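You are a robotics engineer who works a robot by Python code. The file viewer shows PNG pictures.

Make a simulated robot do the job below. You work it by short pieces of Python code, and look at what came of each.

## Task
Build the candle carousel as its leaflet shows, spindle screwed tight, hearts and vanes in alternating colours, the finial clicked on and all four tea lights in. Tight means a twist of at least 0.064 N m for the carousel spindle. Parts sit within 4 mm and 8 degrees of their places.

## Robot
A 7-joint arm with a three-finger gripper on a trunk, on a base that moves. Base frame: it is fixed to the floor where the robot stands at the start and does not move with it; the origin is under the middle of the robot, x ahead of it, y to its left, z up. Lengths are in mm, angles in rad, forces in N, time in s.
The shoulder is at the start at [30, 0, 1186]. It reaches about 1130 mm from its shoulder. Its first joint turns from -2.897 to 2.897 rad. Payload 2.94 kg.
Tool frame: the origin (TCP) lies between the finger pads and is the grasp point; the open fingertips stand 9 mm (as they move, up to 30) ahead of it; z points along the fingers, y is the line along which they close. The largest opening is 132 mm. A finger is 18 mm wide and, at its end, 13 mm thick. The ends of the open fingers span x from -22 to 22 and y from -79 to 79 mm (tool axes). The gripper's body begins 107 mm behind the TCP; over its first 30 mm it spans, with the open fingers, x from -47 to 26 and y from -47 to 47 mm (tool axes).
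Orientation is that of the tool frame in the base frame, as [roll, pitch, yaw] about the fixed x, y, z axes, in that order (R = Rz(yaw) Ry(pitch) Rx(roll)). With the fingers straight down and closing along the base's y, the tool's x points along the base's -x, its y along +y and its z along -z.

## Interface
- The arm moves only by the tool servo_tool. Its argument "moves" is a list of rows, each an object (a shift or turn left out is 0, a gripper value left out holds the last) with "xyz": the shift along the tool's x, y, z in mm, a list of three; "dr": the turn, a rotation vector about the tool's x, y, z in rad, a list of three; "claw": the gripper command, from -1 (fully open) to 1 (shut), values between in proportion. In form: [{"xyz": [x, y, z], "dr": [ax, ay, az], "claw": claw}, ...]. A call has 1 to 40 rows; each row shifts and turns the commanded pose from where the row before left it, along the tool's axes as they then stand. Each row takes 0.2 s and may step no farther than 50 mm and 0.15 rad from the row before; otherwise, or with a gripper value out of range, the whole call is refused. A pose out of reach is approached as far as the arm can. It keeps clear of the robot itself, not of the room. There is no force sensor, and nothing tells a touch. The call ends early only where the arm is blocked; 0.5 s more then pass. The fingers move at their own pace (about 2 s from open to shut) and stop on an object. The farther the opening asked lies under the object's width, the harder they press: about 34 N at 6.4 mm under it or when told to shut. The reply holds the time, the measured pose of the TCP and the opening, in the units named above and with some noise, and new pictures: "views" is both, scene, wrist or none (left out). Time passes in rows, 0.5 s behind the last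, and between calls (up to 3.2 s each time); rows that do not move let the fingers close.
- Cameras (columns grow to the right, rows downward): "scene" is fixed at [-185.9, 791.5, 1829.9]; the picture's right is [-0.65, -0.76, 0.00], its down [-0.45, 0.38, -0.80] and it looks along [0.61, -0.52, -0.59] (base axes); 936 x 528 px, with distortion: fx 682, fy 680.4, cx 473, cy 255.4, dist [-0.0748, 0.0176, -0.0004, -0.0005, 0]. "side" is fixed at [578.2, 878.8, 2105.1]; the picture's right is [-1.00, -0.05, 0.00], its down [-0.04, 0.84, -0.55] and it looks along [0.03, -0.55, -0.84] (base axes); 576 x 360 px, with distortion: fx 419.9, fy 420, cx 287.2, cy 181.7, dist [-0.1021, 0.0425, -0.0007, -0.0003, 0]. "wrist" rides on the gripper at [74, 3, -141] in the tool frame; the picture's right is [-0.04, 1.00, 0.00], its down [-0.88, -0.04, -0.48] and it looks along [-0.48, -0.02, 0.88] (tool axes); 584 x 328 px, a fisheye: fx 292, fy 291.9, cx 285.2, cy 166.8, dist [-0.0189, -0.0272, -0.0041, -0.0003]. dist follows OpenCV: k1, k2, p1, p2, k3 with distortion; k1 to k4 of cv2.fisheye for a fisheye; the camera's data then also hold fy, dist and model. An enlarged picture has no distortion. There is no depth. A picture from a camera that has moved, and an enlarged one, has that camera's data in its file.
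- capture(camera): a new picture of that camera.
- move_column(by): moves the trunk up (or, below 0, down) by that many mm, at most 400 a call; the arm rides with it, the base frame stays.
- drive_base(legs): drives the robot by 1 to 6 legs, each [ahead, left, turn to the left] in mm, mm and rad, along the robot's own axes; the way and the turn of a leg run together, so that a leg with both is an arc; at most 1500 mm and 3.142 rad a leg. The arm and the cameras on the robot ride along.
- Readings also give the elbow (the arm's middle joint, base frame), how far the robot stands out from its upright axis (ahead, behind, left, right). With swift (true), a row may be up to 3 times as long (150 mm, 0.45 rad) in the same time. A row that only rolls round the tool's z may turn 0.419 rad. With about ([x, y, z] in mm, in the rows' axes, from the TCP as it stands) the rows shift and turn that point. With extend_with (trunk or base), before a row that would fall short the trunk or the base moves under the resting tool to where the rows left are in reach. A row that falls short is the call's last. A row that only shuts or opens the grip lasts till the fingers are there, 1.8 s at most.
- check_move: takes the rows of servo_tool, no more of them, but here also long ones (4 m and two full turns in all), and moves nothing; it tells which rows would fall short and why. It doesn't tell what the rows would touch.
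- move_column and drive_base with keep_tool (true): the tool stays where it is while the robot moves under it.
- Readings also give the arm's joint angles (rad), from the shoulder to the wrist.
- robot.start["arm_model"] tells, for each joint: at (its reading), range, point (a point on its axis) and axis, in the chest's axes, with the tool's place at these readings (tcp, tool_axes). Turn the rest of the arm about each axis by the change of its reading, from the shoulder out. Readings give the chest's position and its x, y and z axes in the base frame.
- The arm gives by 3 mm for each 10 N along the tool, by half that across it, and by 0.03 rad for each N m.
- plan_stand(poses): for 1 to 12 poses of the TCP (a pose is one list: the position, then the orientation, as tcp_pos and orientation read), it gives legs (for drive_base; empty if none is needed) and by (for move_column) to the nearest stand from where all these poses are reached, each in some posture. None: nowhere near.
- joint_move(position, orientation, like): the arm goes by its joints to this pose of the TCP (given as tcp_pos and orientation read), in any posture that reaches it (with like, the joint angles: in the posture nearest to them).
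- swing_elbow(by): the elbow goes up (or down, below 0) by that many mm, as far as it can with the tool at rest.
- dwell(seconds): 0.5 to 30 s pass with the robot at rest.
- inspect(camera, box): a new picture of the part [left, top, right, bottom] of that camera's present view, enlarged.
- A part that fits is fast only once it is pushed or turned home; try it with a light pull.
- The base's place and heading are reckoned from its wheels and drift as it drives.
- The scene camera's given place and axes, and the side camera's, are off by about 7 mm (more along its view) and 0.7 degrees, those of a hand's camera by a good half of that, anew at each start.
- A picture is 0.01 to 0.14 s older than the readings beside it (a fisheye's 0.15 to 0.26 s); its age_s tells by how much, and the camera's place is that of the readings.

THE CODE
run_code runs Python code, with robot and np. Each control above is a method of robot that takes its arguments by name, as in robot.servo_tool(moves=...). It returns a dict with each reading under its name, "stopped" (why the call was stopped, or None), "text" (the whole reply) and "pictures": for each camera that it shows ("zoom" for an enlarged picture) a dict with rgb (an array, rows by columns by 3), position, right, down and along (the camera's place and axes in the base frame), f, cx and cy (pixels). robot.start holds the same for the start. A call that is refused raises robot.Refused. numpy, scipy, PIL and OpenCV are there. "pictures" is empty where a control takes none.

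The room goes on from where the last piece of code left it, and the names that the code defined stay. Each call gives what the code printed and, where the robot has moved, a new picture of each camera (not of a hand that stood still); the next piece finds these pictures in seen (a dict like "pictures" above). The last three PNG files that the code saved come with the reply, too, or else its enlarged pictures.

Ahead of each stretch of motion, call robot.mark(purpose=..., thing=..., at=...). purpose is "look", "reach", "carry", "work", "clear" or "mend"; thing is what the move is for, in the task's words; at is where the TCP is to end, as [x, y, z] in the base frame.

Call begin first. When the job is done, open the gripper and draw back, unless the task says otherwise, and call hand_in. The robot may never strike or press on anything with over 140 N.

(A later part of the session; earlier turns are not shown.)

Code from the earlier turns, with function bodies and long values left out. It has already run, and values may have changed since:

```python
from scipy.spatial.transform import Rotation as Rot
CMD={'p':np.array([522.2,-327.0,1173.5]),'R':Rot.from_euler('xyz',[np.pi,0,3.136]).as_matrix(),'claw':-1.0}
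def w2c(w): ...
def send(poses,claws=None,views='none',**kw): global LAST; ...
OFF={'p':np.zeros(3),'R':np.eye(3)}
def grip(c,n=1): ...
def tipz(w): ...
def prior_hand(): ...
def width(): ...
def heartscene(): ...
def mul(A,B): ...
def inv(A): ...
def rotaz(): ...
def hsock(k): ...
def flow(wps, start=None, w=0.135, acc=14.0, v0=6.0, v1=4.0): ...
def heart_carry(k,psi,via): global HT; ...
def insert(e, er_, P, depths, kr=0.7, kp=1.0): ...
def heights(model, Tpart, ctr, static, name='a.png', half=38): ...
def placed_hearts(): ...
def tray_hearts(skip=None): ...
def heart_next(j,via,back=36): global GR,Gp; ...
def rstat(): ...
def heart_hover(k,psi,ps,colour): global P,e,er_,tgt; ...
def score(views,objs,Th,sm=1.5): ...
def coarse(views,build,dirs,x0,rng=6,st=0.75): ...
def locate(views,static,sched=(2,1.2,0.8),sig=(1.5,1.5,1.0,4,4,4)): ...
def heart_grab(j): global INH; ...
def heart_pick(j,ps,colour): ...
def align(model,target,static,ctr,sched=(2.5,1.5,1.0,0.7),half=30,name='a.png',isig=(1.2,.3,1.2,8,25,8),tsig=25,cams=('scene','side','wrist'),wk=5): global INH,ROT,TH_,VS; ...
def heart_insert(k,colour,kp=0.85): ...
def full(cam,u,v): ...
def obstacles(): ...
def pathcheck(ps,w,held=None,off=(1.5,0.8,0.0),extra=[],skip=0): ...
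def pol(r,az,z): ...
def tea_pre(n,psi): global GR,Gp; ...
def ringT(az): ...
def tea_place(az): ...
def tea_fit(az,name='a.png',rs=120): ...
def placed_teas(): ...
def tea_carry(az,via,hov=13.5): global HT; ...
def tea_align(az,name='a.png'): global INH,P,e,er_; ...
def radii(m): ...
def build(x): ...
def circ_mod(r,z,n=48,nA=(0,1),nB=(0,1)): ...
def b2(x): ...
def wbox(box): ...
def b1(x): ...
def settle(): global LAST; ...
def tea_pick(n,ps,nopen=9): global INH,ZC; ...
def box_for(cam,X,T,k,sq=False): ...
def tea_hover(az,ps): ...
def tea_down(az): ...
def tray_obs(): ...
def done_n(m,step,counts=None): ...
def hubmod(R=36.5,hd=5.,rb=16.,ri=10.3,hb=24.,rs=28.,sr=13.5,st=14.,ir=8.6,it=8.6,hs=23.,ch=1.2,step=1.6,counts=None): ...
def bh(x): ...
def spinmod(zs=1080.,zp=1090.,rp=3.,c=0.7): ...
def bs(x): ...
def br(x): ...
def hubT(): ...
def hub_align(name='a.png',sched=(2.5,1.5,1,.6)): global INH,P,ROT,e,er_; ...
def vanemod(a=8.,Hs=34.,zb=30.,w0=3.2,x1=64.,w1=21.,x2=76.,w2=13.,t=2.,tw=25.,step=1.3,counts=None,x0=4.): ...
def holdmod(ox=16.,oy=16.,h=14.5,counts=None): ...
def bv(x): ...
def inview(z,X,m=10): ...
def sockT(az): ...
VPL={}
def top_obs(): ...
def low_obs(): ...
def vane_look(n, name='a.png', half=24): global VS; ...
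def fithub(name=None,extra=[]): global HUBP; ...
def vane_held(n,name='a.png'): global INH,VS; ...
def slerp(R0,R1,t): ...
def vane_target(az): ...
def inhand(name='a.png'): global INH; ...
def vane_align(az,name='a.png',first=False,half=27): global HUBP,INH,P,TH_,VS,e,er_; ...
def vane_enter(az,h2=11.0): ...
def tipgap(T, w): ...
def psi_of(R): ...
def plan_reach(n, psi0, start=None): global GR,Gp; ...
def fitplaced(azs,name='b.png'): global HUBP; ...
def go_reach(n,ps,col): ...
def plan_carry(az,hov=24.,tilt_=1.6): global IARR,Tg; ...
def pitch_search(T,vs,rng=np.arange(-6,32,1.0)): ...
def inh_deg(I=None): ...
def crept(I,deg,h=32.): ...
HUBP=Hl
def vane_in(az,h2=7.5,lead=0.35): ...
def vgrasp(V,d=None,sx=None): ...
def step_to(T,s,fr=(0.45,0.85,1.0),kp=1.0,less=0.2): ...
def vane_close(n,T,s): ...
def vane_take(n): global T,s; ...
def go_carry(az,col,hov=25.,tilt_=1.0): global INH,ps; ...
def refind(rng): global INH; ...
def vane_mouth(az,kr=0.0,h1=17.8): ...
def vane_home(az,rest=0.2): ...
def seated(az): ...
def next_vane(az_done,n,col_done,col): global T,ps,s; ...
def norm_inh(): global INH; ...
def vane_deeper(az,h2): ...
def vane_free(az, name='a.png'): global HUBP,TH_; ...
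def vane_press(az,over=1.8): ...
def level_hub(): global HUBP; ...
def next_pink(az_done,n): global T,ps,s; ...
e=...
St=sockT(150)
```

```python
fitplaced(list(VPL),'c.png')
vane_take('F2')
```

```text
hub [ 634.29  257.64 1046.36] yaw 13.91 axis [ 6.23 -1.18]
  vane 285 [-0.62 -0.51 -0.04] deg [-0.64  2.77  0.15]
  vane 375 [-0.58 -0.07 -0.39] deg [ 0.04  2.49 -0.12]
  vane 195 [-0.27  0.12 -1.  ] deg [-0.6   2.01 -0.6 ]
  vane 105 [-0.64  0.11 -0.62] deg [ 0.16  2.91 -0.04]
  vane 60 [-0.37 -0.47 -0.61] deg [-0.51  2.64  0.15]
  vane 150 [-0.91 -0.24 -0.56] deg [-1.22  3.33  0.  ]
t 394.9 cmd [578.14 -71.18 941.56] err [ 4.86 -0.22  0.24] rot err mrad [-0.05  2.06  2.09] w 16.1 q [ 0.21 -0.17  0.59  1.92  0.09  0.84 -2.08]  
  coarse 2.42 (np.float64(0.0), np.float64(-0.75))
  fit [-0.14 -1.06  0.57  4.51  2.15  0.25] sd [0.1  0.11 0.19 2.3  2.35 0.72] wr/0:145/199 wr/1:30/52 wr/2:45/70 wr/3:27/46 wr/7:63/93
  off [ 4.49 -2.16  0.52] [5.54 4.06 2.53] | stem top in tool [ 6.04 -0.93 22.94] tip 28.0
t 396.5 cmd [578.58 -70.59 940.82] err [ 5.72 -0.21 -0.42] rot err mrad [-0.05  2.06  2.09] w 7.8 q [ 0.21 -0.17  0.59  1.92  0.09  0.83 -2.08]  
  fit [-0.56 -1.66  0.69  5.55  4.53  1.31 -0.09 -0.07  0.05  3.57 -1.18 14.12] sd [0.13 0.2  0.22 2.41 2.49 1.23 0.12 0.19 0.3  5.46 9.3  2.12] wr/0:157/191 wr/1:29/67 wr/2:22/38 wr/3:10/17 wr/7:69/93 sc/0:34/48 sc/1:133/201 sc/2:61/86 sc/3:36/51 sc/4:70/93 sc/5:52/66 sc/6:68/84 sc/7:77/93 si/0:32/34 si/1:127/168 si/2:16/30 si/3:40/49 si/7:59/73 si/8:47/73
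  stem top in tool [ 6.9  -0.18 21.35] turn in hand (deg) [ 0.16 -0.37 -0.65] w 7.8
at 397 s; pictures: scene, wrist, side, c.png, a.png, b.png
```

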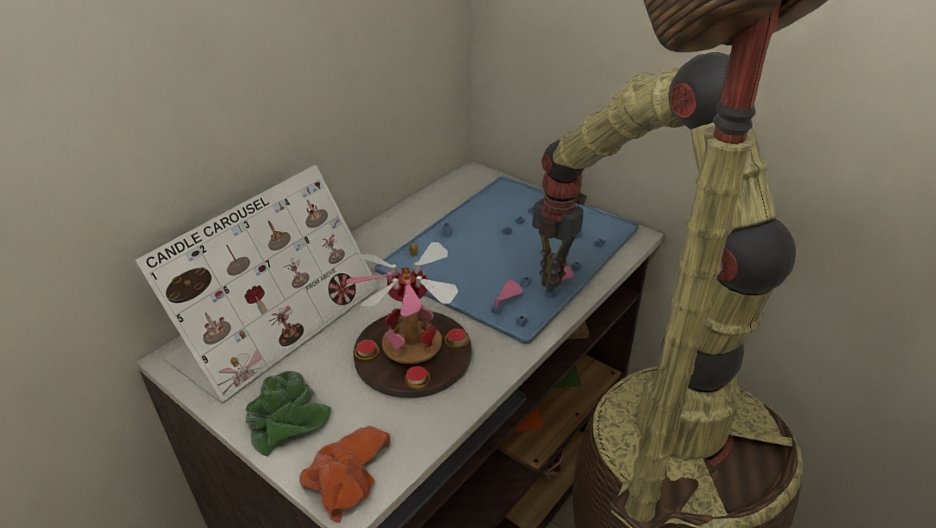

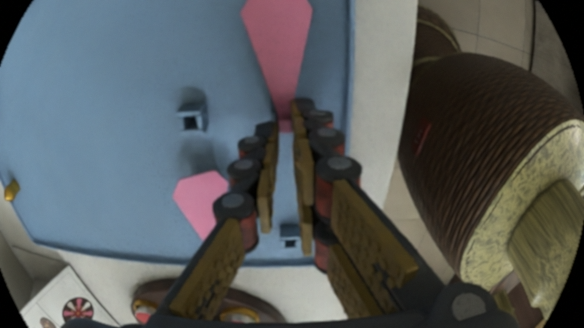

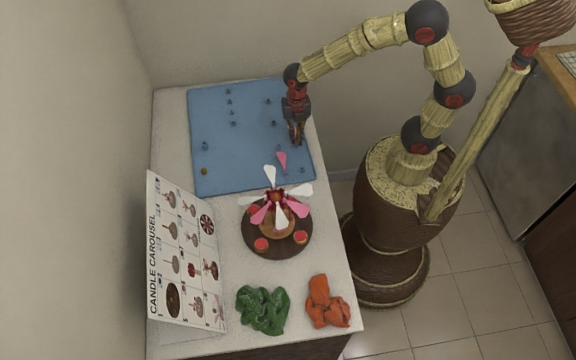

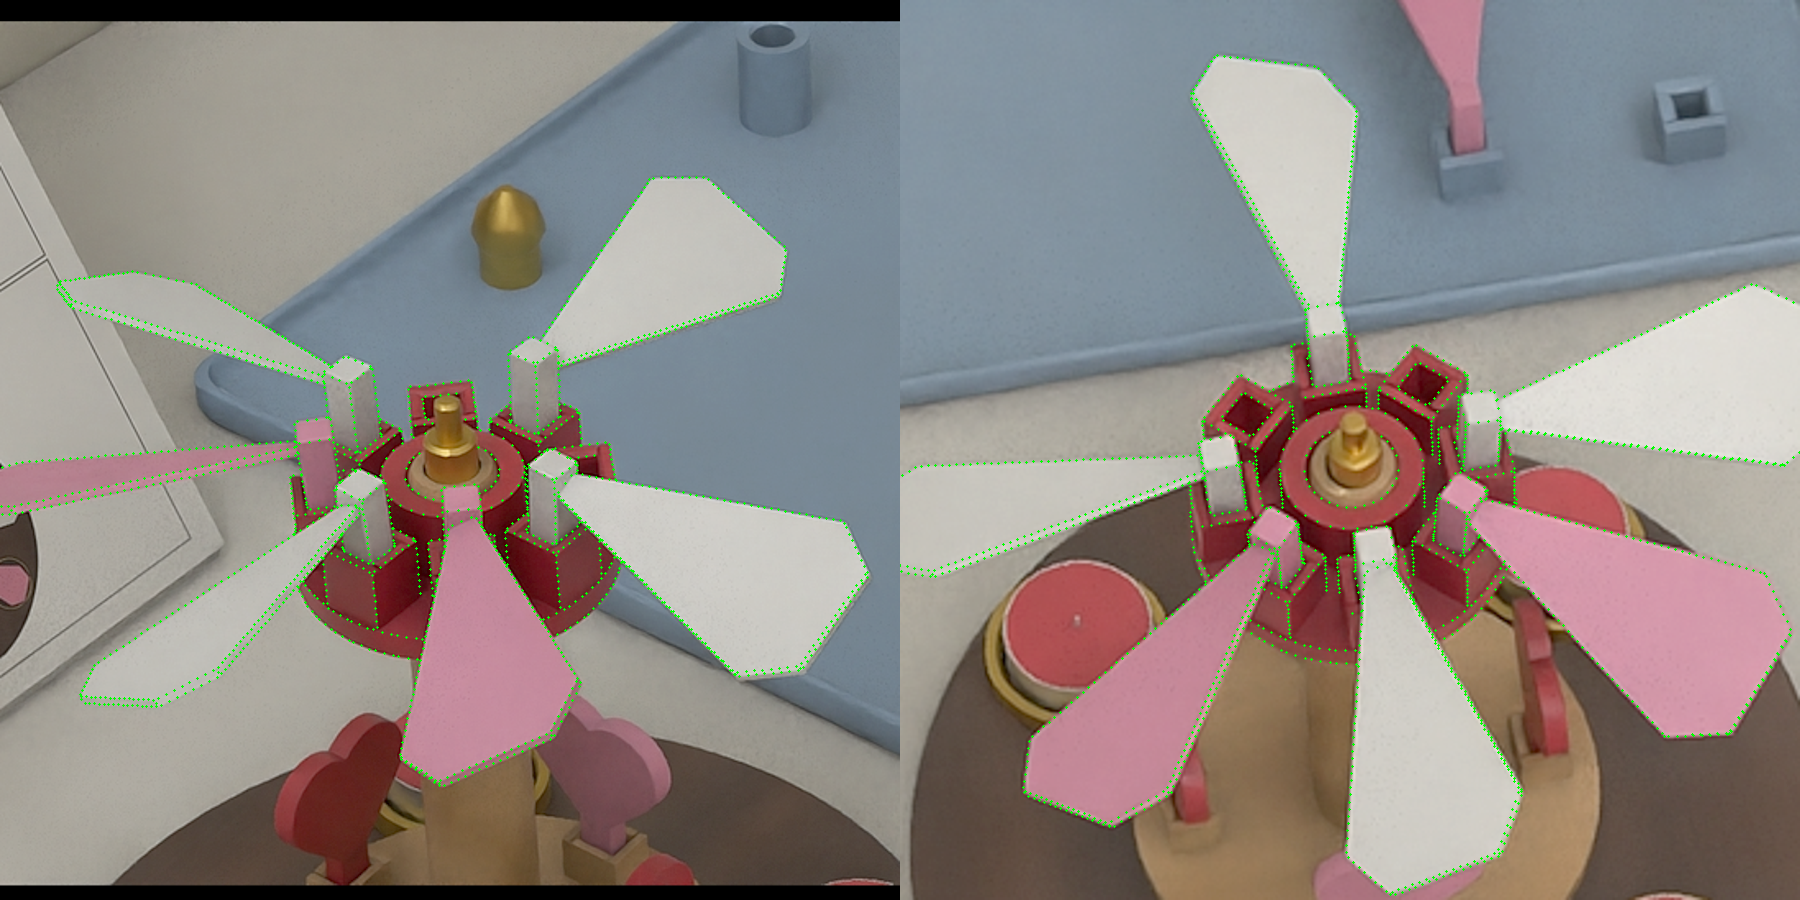

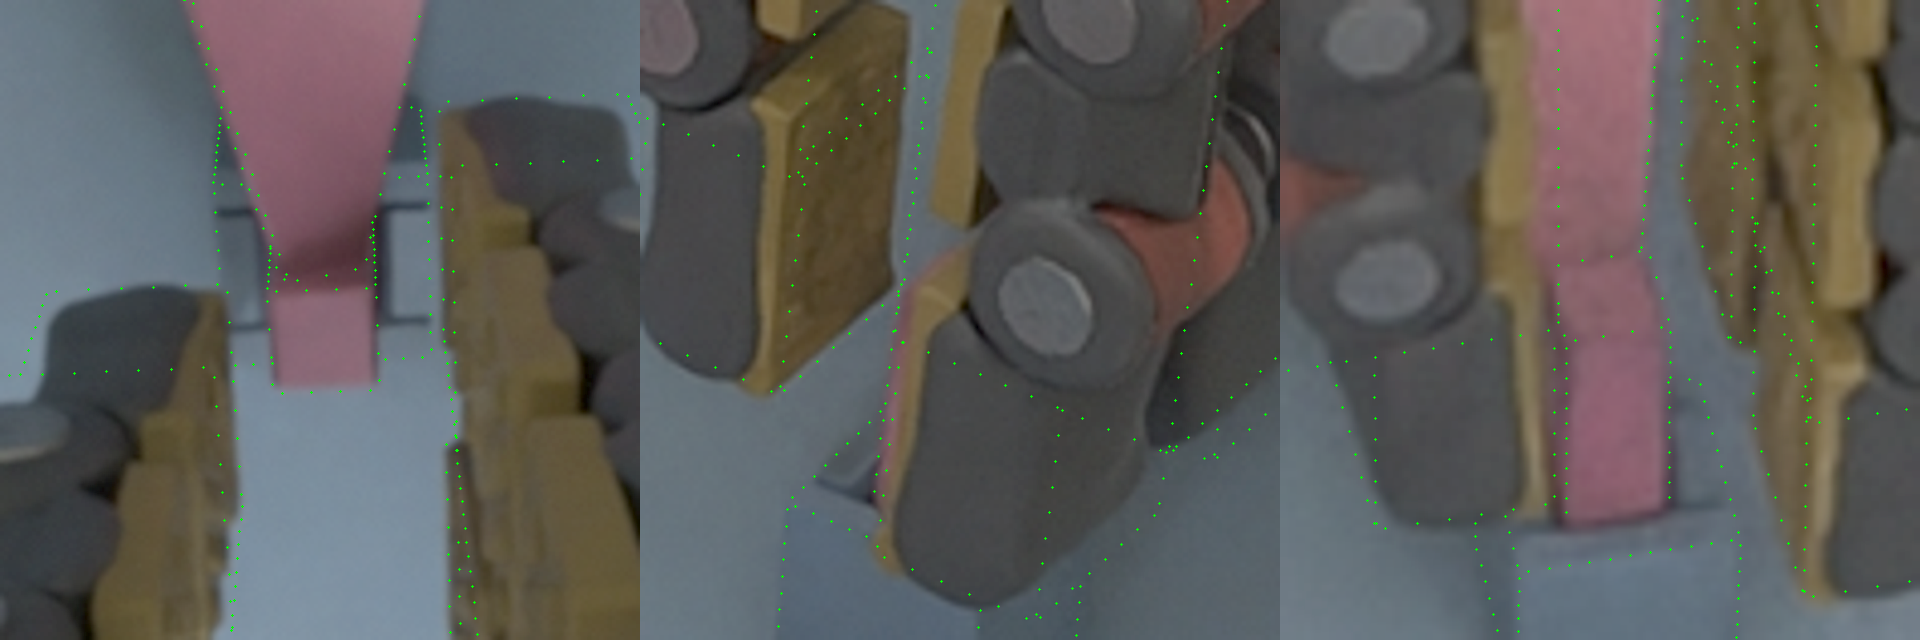

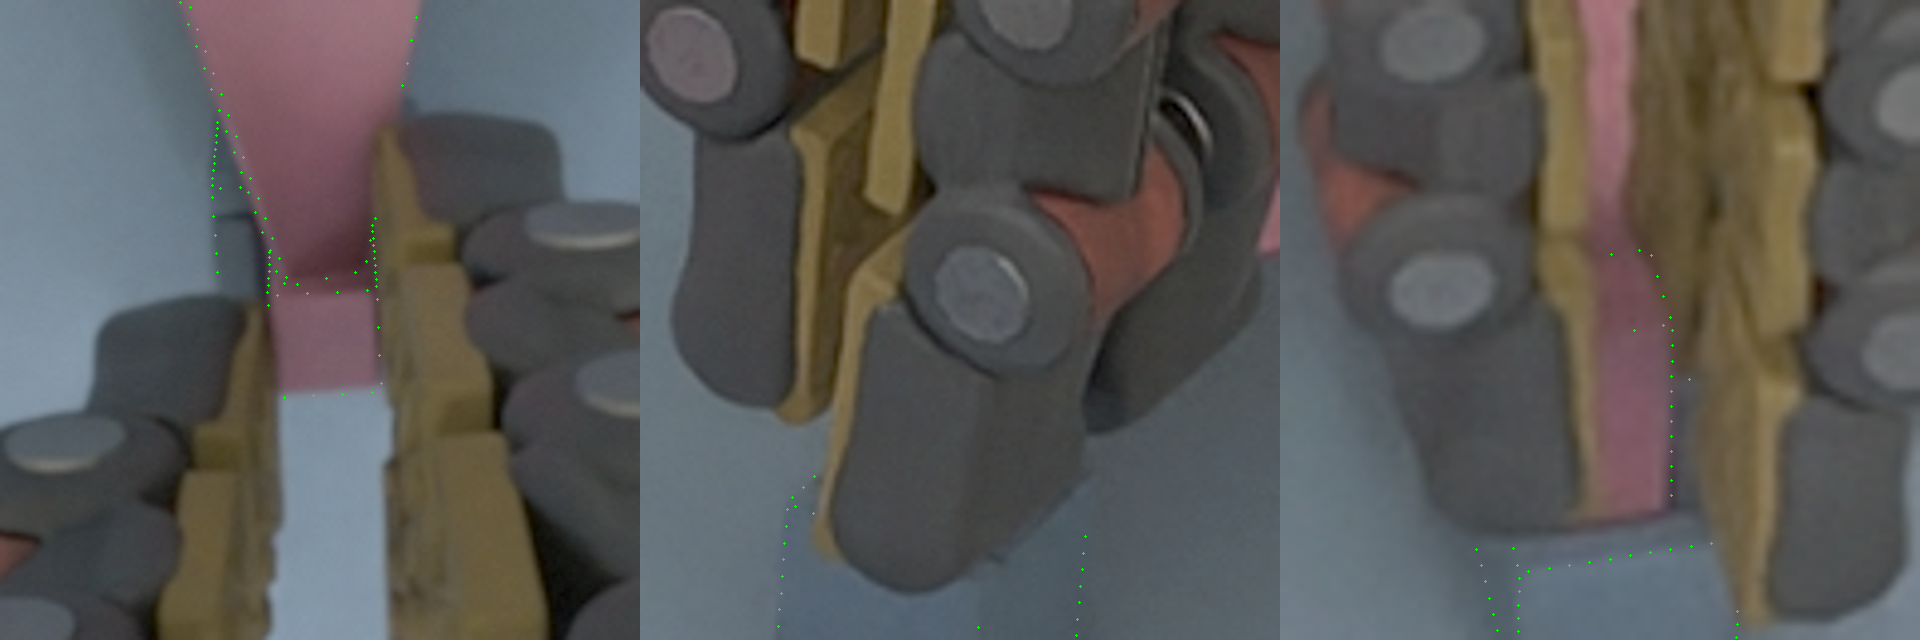

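```python
go_carry(330,'pink',tilt_=0.6,hov=24.0)
```

```text
clearance {'vaneB1': (30.1, 0), 'v285': (10.6, 14), 'v195': (19.2, 15), 'rotor': (14.6, 14), 'spindle': (13.0, 15), 'hub': (7.9, 15), 'spin2': (13.7, 15), 'v375': (10.5, 14), 'v150': (25.3, 15), 'v105': (21.0, 15), 'v60': (18.1, 15)} rows 16
t 401.0 cmd [ 650.13  245.93 1132.91] err [ 5.17  0.07 -2.21] rot err mrad [-3.14 -1.83  4.71] w 7.8 q [-0.48  0.04  0.33  1.49  0.    1.31 -2.12]  
  pitch search 0.0 4.12
  coarse 4.44 (np.float64(0.75), np.float64(-0.75))
  fit [  0.26  -0.67  -0.72  -0.17  -0.88   0.8    0.16   0.19  -0.34  -7.41  -3.8  -13.23   0.     0.02   0.01   0.14  -0.01   0.27] sd [0.09 0.09 0.12 1.14 1.09 0.74 0.08 0.07 0.24 3.66 4.54 1.55 0.04 0.03 0.04 0.56 0.52 0.38] sc/0:48/54 sc/1:374/406 sc/2:73/99 sc/3:157/201 sc/4:177/206 sc/5:166/224 sc/6:202/229 sc/7:156/181 sc/8:112/119 si/0:102/118 si/1:439/517 si/2:65/97 si/3:6/8 si/4:191/198 si/5:193/201 si/6:117/129 si/7:152/159 si/8:164/181 si/11:13/15 si/12:35/38 wr/0:145/192 wr/1:94/111 wr/2:47/78 wr/3:117/139 wr/4:93/122 wr/6:14/15 wr/7:80/100 wr/8:72/77 wr/9:14/16 wr/11:20/37
  off [ 3.98 -1.17 -2.52] [-3.51 -2.55  6.72] | foot - place (rad,tan,z) [ 1.12 -1.38 23.14] deg [-0.41  0.63  0.72] hub yaw 13.92 top in tool [ 6.88 -0.18 21.01]
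  in hand deg [ 0.47 -0.45 -0.76] planned [ 0.9  -0.22 -0.  ]
at 402 s; pictures: scene, wrist, side, a.png
```

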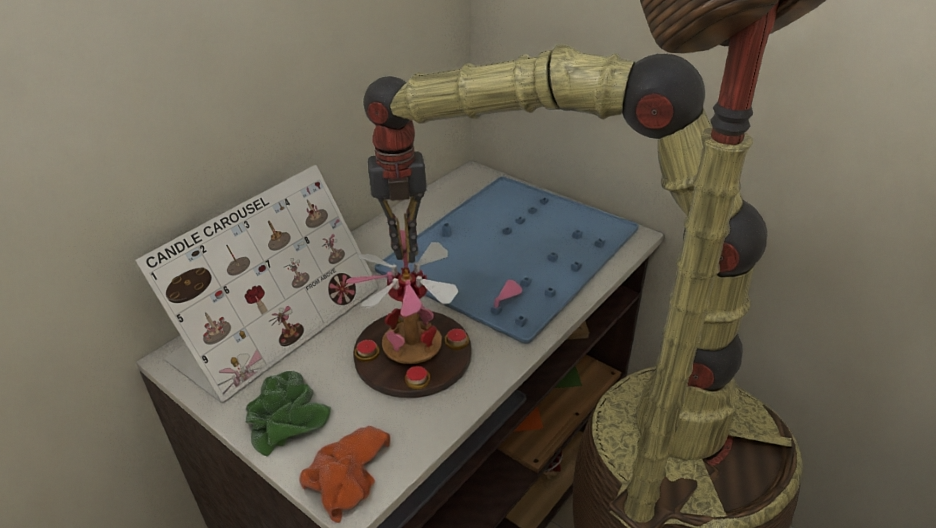

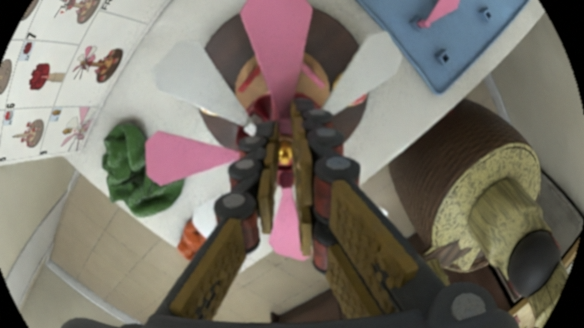

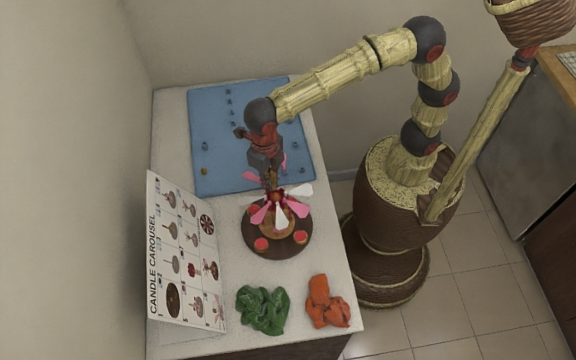

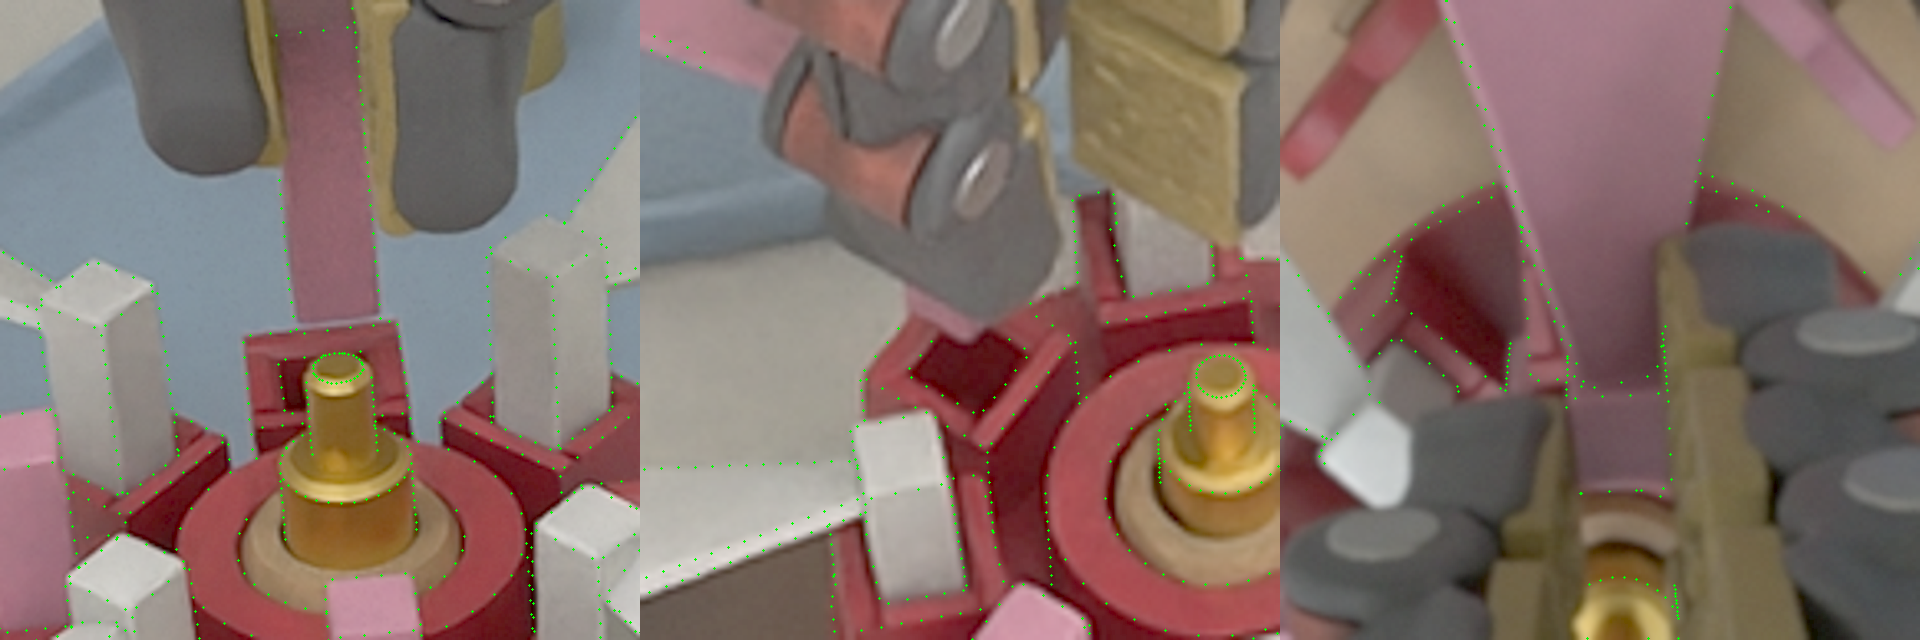

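```python
vane_mouth(330)
```

```text
t 402.4 cmd [ 649.76  247.63 1127.57] err [ 3.04 -0.43 -1.97] rot err mrad [-3.14 -1.83  4.71] w 7.8 q [-0.48  0.04  0.34  1.49  0.    1.29 -2.12]  
  coarse 4.6 (np.float64(-0.75), np.float64(-0.75))
  fit [ 0.51 -1.63  0.42 -2.36 -0.43  1.71 -0.01 -0.13  0.06  0.19 -3.82  1.49  0.01  0.01 -0.    0.1  -0.15  0.18] sd [0.09 0.09 0.12 1.1  1.12 0.74 0.09 0.07 0.25 3.63 4.54 1.59 0.04 0.03 0.04 0.56 0.53 0.39] sc/0:46/50 sc/1:376/402 sc/2:71/99 sc/3:148/194 sc/4:174/206 sc/5:168/224 sc/6:199/229 sc/7:155/181 sc/8:113/119 si/0:108/118 si/1:421/495 si/2:71/97 si/3:2/4 si/4:195/198 si/5:192/201 si/6:116/129 si/7:150/159 si/8:162/181 si/11:12/15 si/12:34/38 wr/0:135/192 wr/1:93/118 wr/2:43/78 wr/3:125/139 wr/4:101/123 wr/6:16/16 wr/7:86/102 wr/8:72/76 wr/9:15/15 wr/11:22/37
  off [ 2.93 -2.36 -1.36] [-5.37 -1.87  7.21] | foot - place (rad,tan,z) [-0.45 -1.65 18.89] deg [-0.52  0.84  0.65] hub yaw 13.93 top in tool [ 6.88 -0.31 21.07]
at 403 s; pictures: scene, wrist, side, b.png
```

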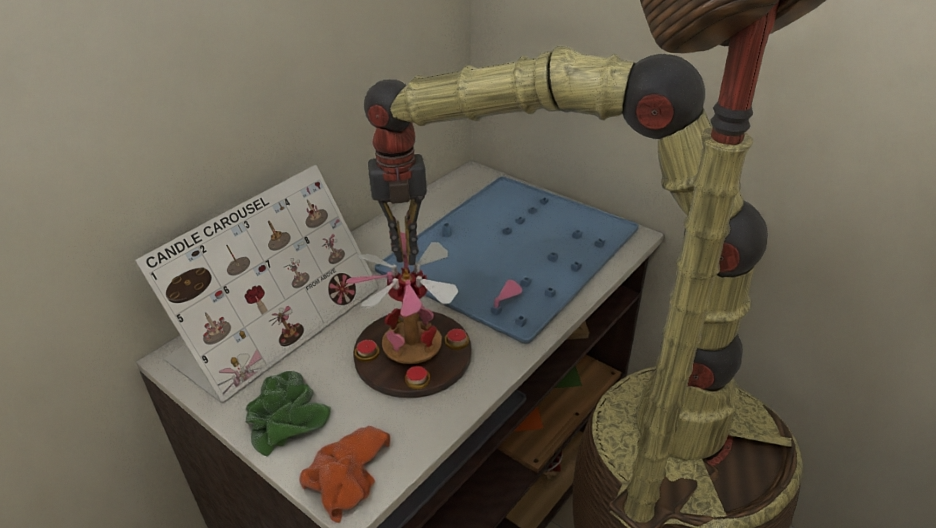

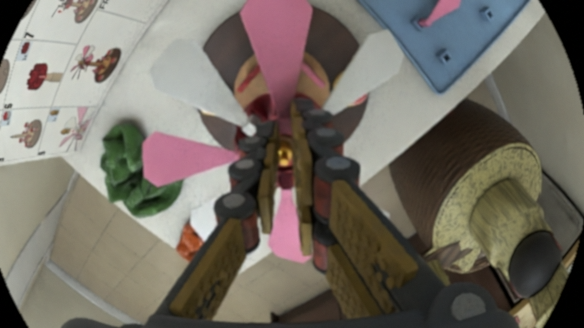

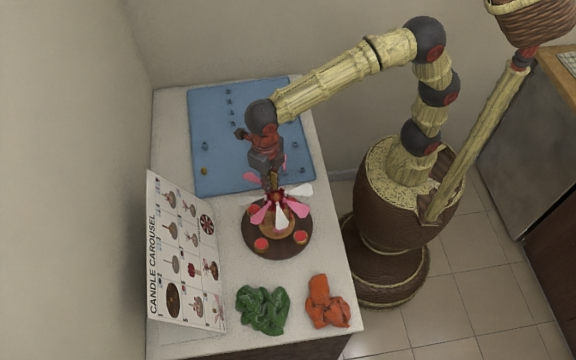

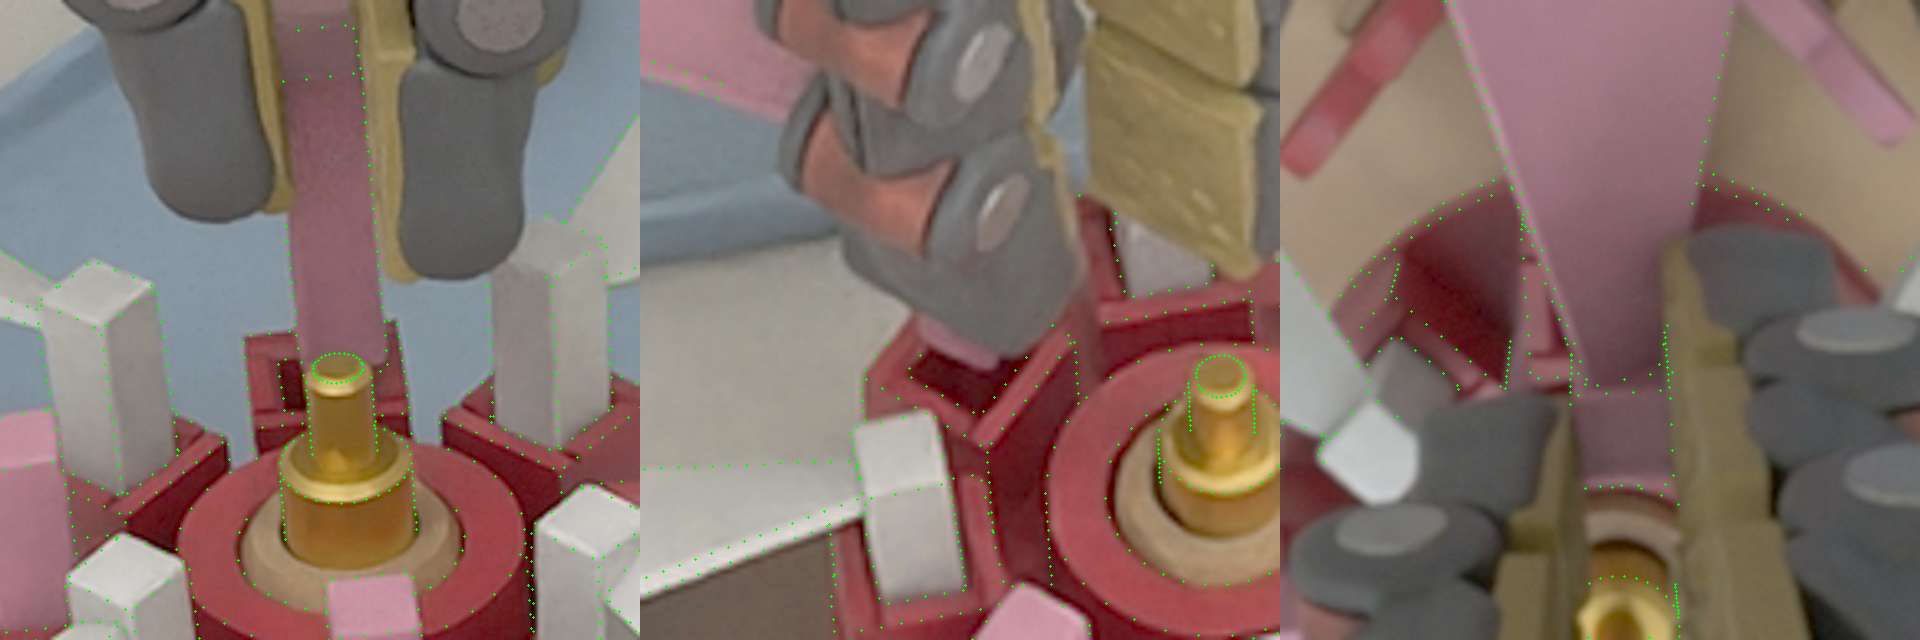

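```python
vane_mouth(330,h1=17.0)
```

```text
t 403.6 cmd [ 650.83  248.78 1125.68] err [ 2.97  0.82 -2.38] rot err mrad [-3.14 -1.83  4.71] w 7.8 q [-0.49  0.04  0.34  1.49  0.    1.29 -2.12]  
  coarse 4.69 (np.float64(0.0), np.float64(0.0))
  fit [ 0.58 -2.02  0.01 -2.26 -1.41  2.09  0.01  0.02 -0.01 -1.22  0.78 -0.62  0.   -0.   -0.   -0.04  0.01 -0.05] sd [0.09 0.09 0.12 1.2  1.13 0.74 0.08 0.07 0.25 3.86 4.58 1.58 0.04 0.03 0.04 0.57 0.53 0.39] sc/0:41/49 sc/1:373/401 sc/2:70/99 sc/3:142/195 sc/4:179/206 sc/5:166/224 sc/6:203/229 sc/7:163/181 sc/8:113/119 si/0:102/118 si/1:407/475 si/2:72/97 si/4:190/198 si/5:192/201 si/6:116/129 si/7:152/159 si/8:168/181 si/11:12/15 si/12:35/38 wr/0:147/191 wr/1:97/116 wr/2:41/67 wr/3:113/140 wr/4:104/121 wr/6:11/12 wr/7:84/98 wr/8:52/64 wr/9:11/12 wr/11:21/39
  off [ 2.73 -1.61 -2.23] [-4.8  -2.32  7.24] | foot - place (rad,tan,z) [-0.64  0.41 16.15] deg [-0.55  0.79  0.69] hub yaw 13.93 top in tool [ 6.89 -0.29 21.07]
at 404 s; pictures: scene, wrist, side, b.png
```

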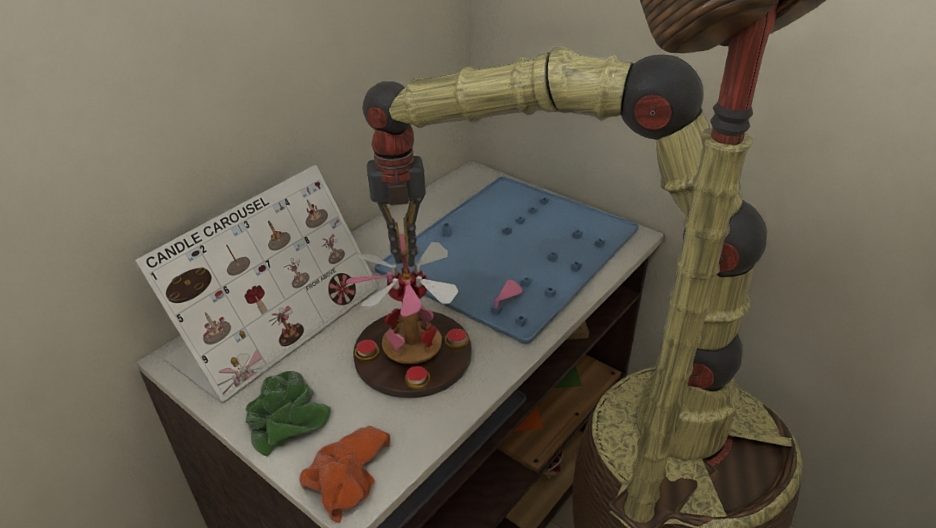

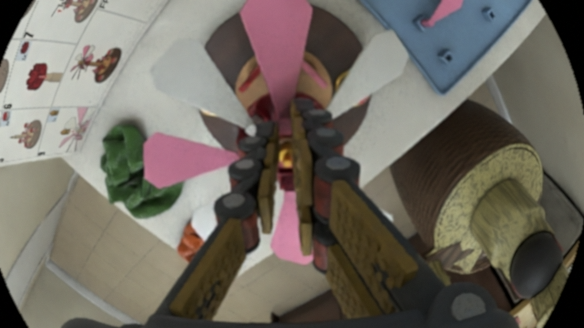

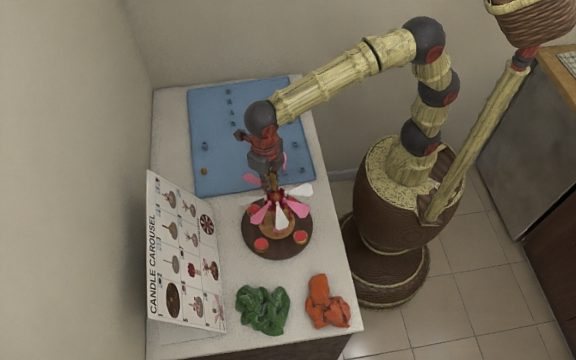

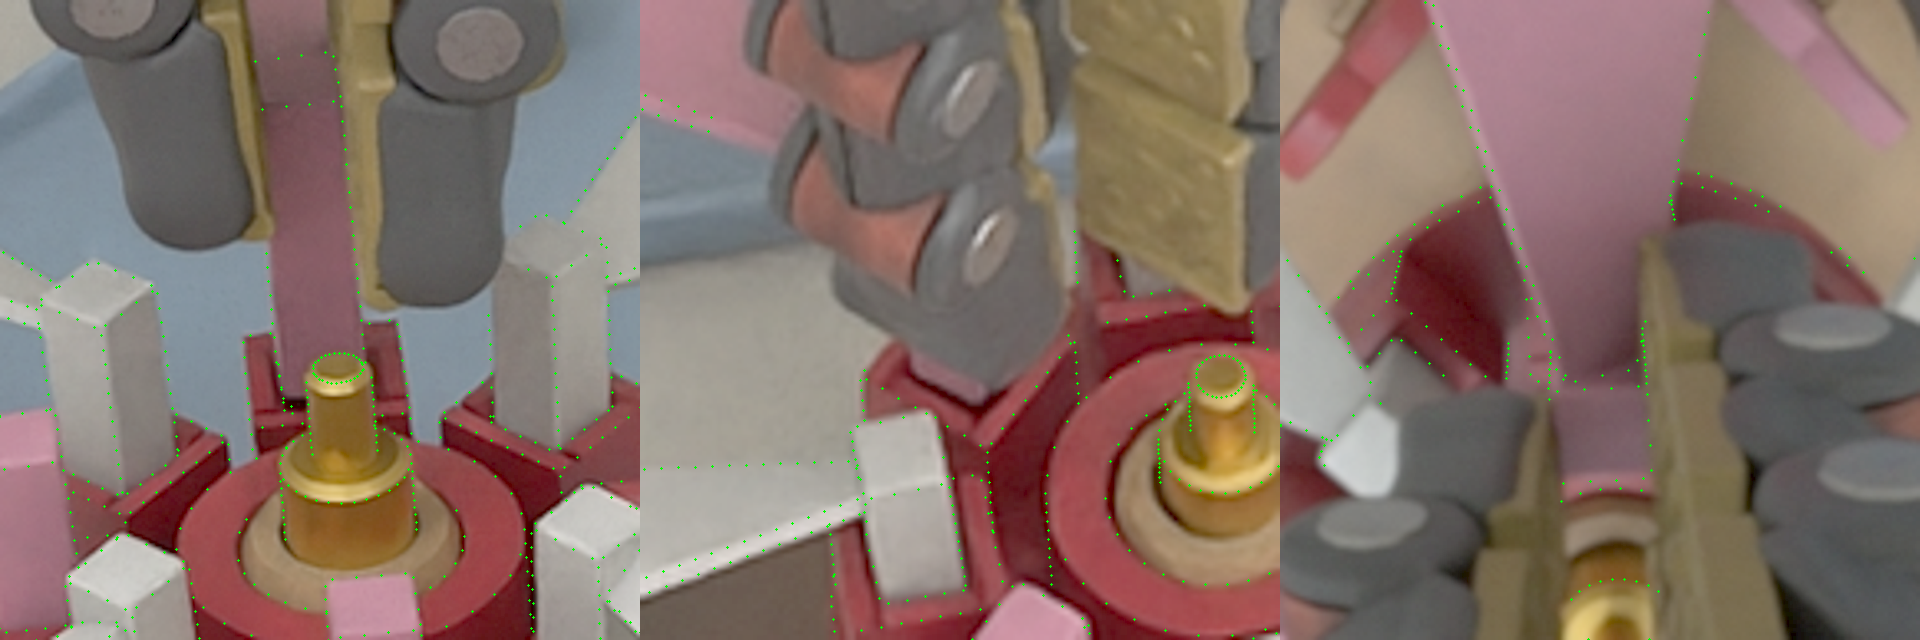

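```python
St=sockT(330);el=St[1].T@e;h=el[2];p0=CMD['p'].copy();R=CMD['R']
d0=St[1]@np.array([0.0-el[0],-el[1]*0.8,0])
send([(p0+d0+[0,0,z-h],R) for z in (15.6,13.6,11.0)]);settle();vane_align(330,'c.png',half=30);print('  ',inh_deg(),'hub axis',1000*HUBP[1][:2,2],'gaps',tipgap(TH_,8.0))
```

```text
t 405.2 cmd [ 651.21  248.17 1120.53] err [ 3.09 -0.17 -2.43] rot err mrad [-3.14 -1.83  4.71] w 7.8 q [-0.48  0.04  0.34  1.5   0.    1.28 -2.12]  
  coarse 4.58 (np.float64(-0.75), np.float64(0.0))
  fit [ 0.04 -0.83  0.41 -0.96 -1.41  2.2   0.05  0.04  0.07 -3.01 -1.44 -0.88  0.19  0.04 -0.27  1.18 -3.42  8.9 ] sd [0.08 0.09 0.12 1.29 1.17 0.76 0.08 0.07 0.25 4.38 4.81 1.63 0.04 0.04 0.05 0.68 0.65 0.43] sc/0:34/39 sc/1:347/399 sc/2:70/99 sc/3:109/192 sc/4:102/203 sc/5:156/225 sc/6:163/229 sc/7:151/181 sc/8:107/120 si/0:107/118 si/1:406/466 si/2:73/97 si/4:170/197 si/5:181/201 si/6:118/130 si/7:156/159 si/8:147/181 si/11:12/14 si/12:36/39 wr/0:140/192 wr/1:90/103 wr/2:40/67 wr/3:117/137 wr/4:97/123 wr/6:5/6 wr/7:82/97 wr/8:50/57 wr/9:12/18 wr/11:19/39
  off [ 2.75 -1.16 -1.67] [-4.18 -3.26  7.36] | foot - place (rad,tan,z) [-0.27  0.08 11.7 ] deg [-0.81  0.98  0.24] hub yaw 14.44 top in tool [ 6.94 -0.27 21.14]
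   [ 0.24 -0.7  -0.76] hub axis [ 2.68 -2.52] gaps (np.float64(1.11), np.float64(11.19), {285: np.float64(5.82), 375: np.float64(5.69), 195: np.float64(13.97), 105: np.float64(22.62), 60: np.float64(8.85), 150: np.float64(25.56)})
at 406 s; pictures: scene, wrist, side, c.png
```

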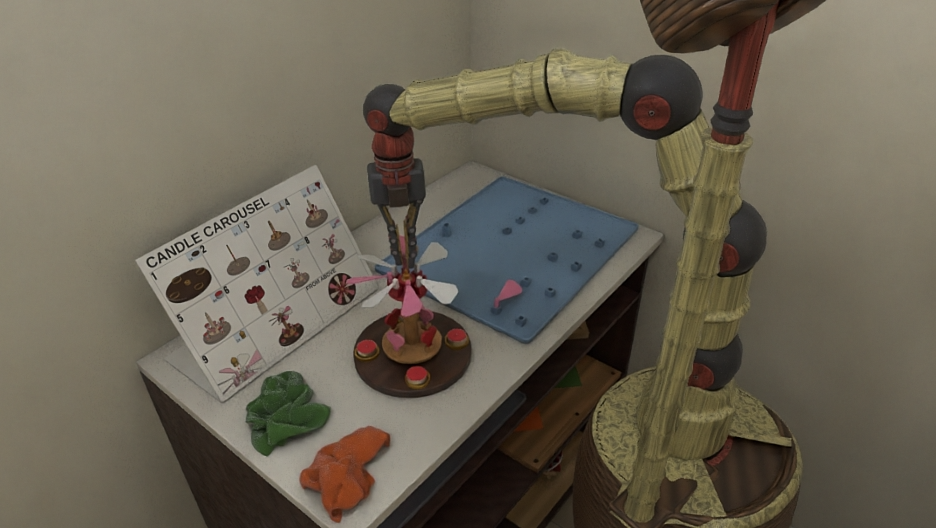

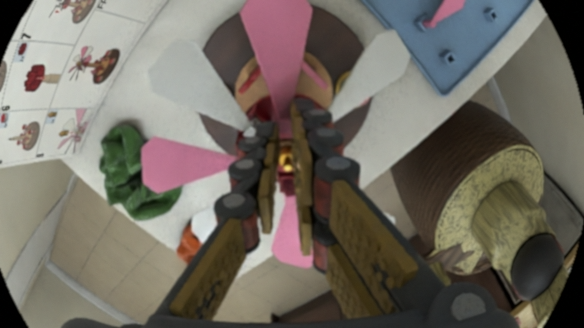

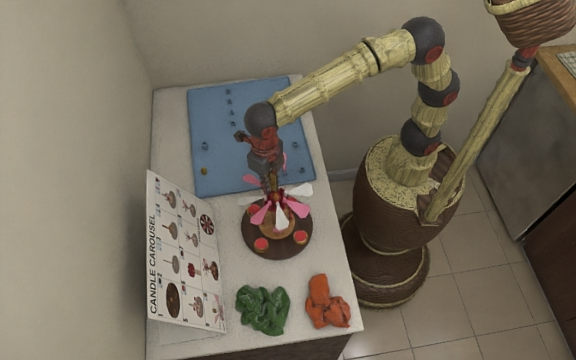

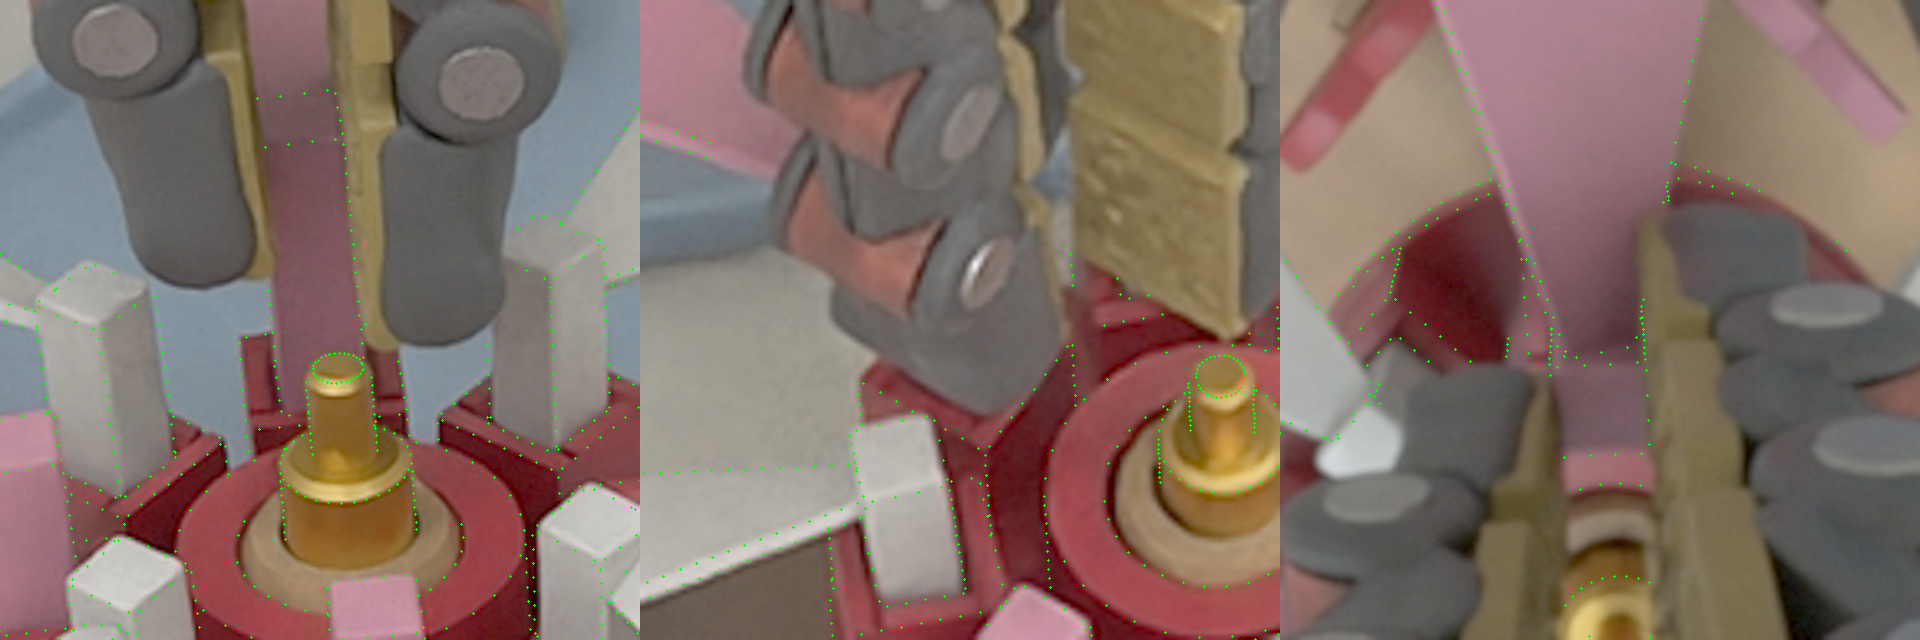

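```python
vane_deeper(330,7.3)
```

```text
t 406.4 cmd [ 651.28  248.04 1116.14] err [ 3.72  0.16 -0.64] rot err mrad [-2.09 -0.12  4.71] w 7.8 q [-0.48  0.04  0.35  1.5   0.    1.27 -2.12]  
  coarse 4.63 (np.float64(0.0), np.float64(-0.75))
  fit [ 0.2  -1.55 -0.19 -0.15 -0.66  2.58 -0.03 -0.07  0.02 -1.23  0.73  0.78  0.13  0.04  0.04 -0.13  1.29  1.92] sd [0.08 0.08 0.12 1.23 1.18 0.76 0.08 0.07 0.25 4.61 4.83 1.56 0.04 0.04 0.05 0.67 0.67 0.44] sc/0:27/32 sc/1:341/397 sc/2:71/99 sc/3:113/186 sc/4:102/199 sc/5:154/225 sc/6:160/229 sc/7:150/181 sc/8:107/120 si/0:107/118 si/1:364/429 si/2:86/97 si/4:176/194 si/5:184/201 si/6:121/130 si/7:151/159 si/8:141/181 si/11:11/14 si/12:35/39 wr/0:143/192 wr/1:83/95 wr/2:40/67 wr/3:122/135 wr/4:89/121 wr/6:3/3 wr/7:79/97 wr/8:55/63 wr/9:13/20 wr/11:17/40
  off [ 2.85 -1.19 -1.31] [-2.85 -1.42  7.65] | foot - place (rad,tan,z) [-0.25 -0.1   7.61] deg [-0.82  1.01  0.1 ] hub yaw 14.55 top in tool [ 6.91 -0.34 21.16]
   [ 0.17 -0.66 -0.71] hub axis [ 3.97 -2.39] gaps (np.float64(0.44), np.float64(7.41), {285: np.float64(1.98), 375: np.float64(1.77), 195: np.float64(13.68), 105: np.float64(22.59), 60: np.float64(8.9), 150: np.float64(25.36)}) (np.float64(2.79), np.float64(6.82), {285: np.float64(1.35), 375: np.float64(1.11), 195: np.float64(11.92), 105: np.float64(20.84), 60: np.float64(8.89), 150: np.float64(25.3)})
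at 407 s; pictures: scene, wrist, side, c.png
```

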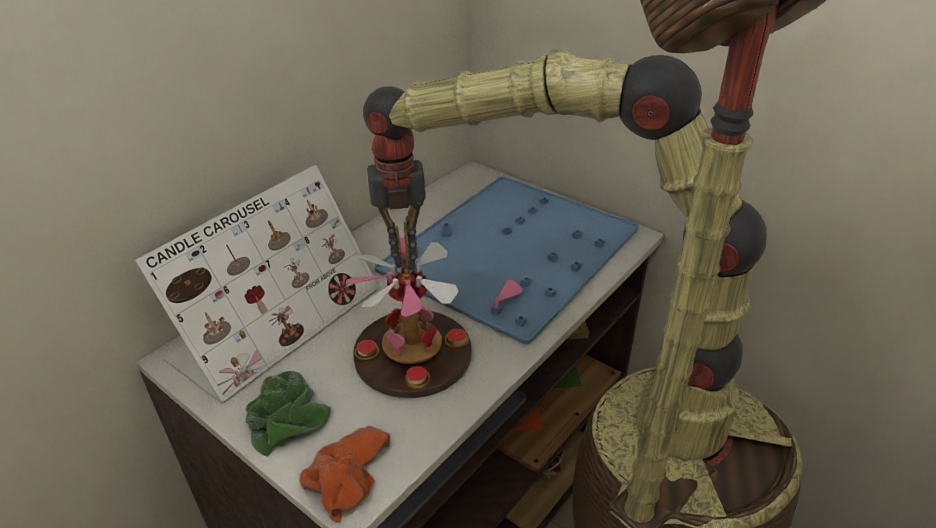

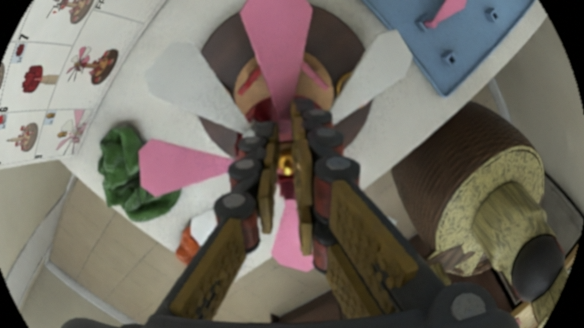

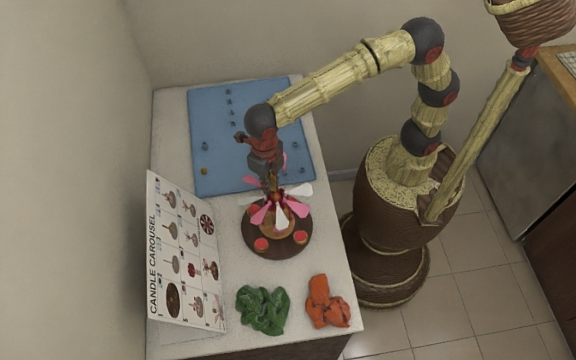

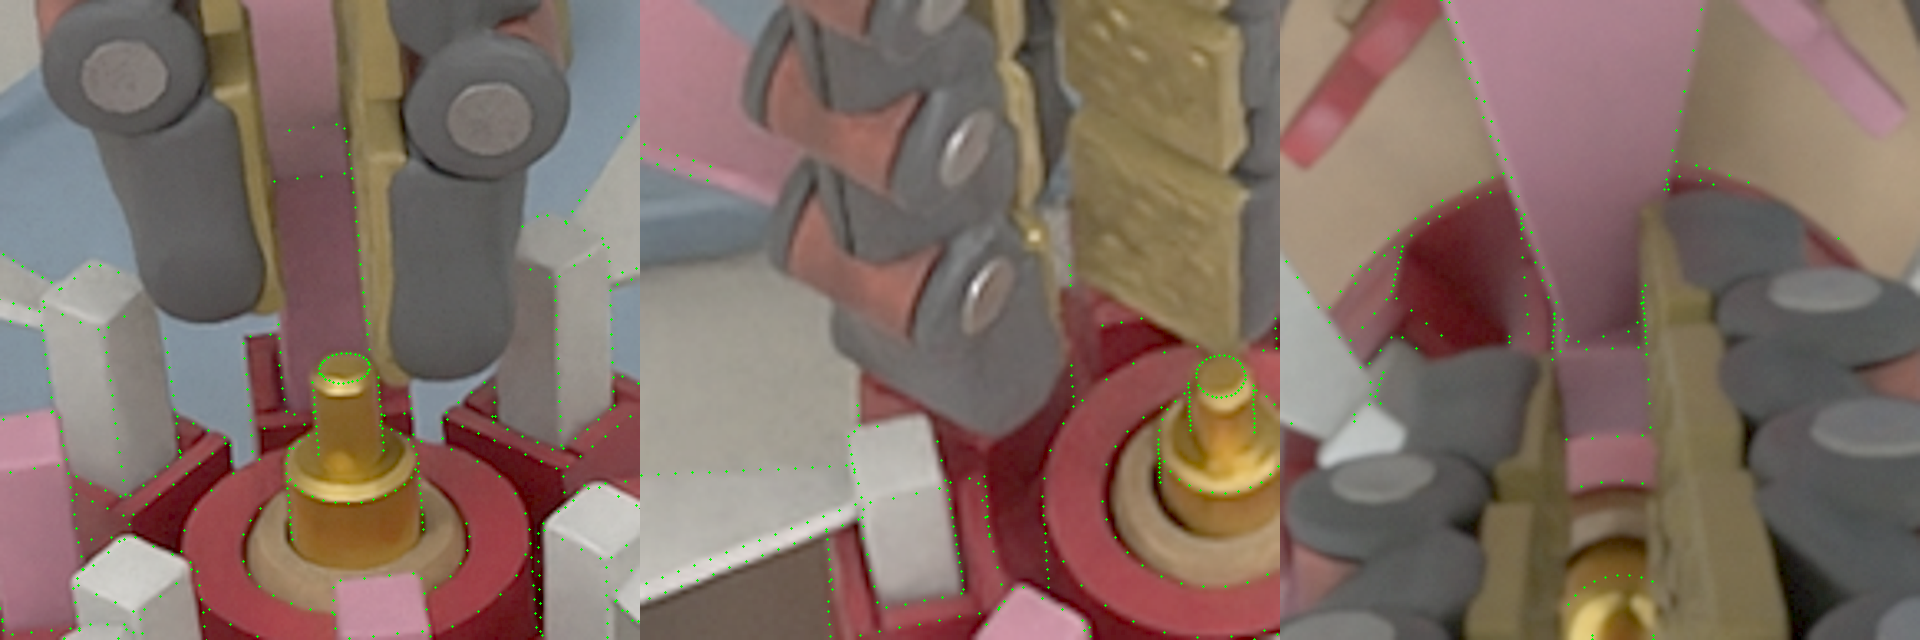

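```python
robot.mark(purpose='clear',thing='pink vane',at=list(CMD['p']+OFF['p']))
grip(w2c(12.5));settle();h=vane_free(330)
```

```text
t 407.9 cmd [ 651.28  248.04 1116.14] err [ 4.22  0.06 -1.04] rot err mrad [-2.43  1.25  4.73] w 12.8 q [-0.48  0.04  0.35  1.5   0.    1.27 -2.12]  
  search (np.float64(3.041063813902652), np.float64(-0.5), np.int64(96)) foot [-0.61 -0.22  4.53] deg [-0.13  4.5   0.11] off [ 3.39 -1.47 -1.9 ] hub yaw 15.33
at 408 s; pictures: scene, wrist, side, a.png
```

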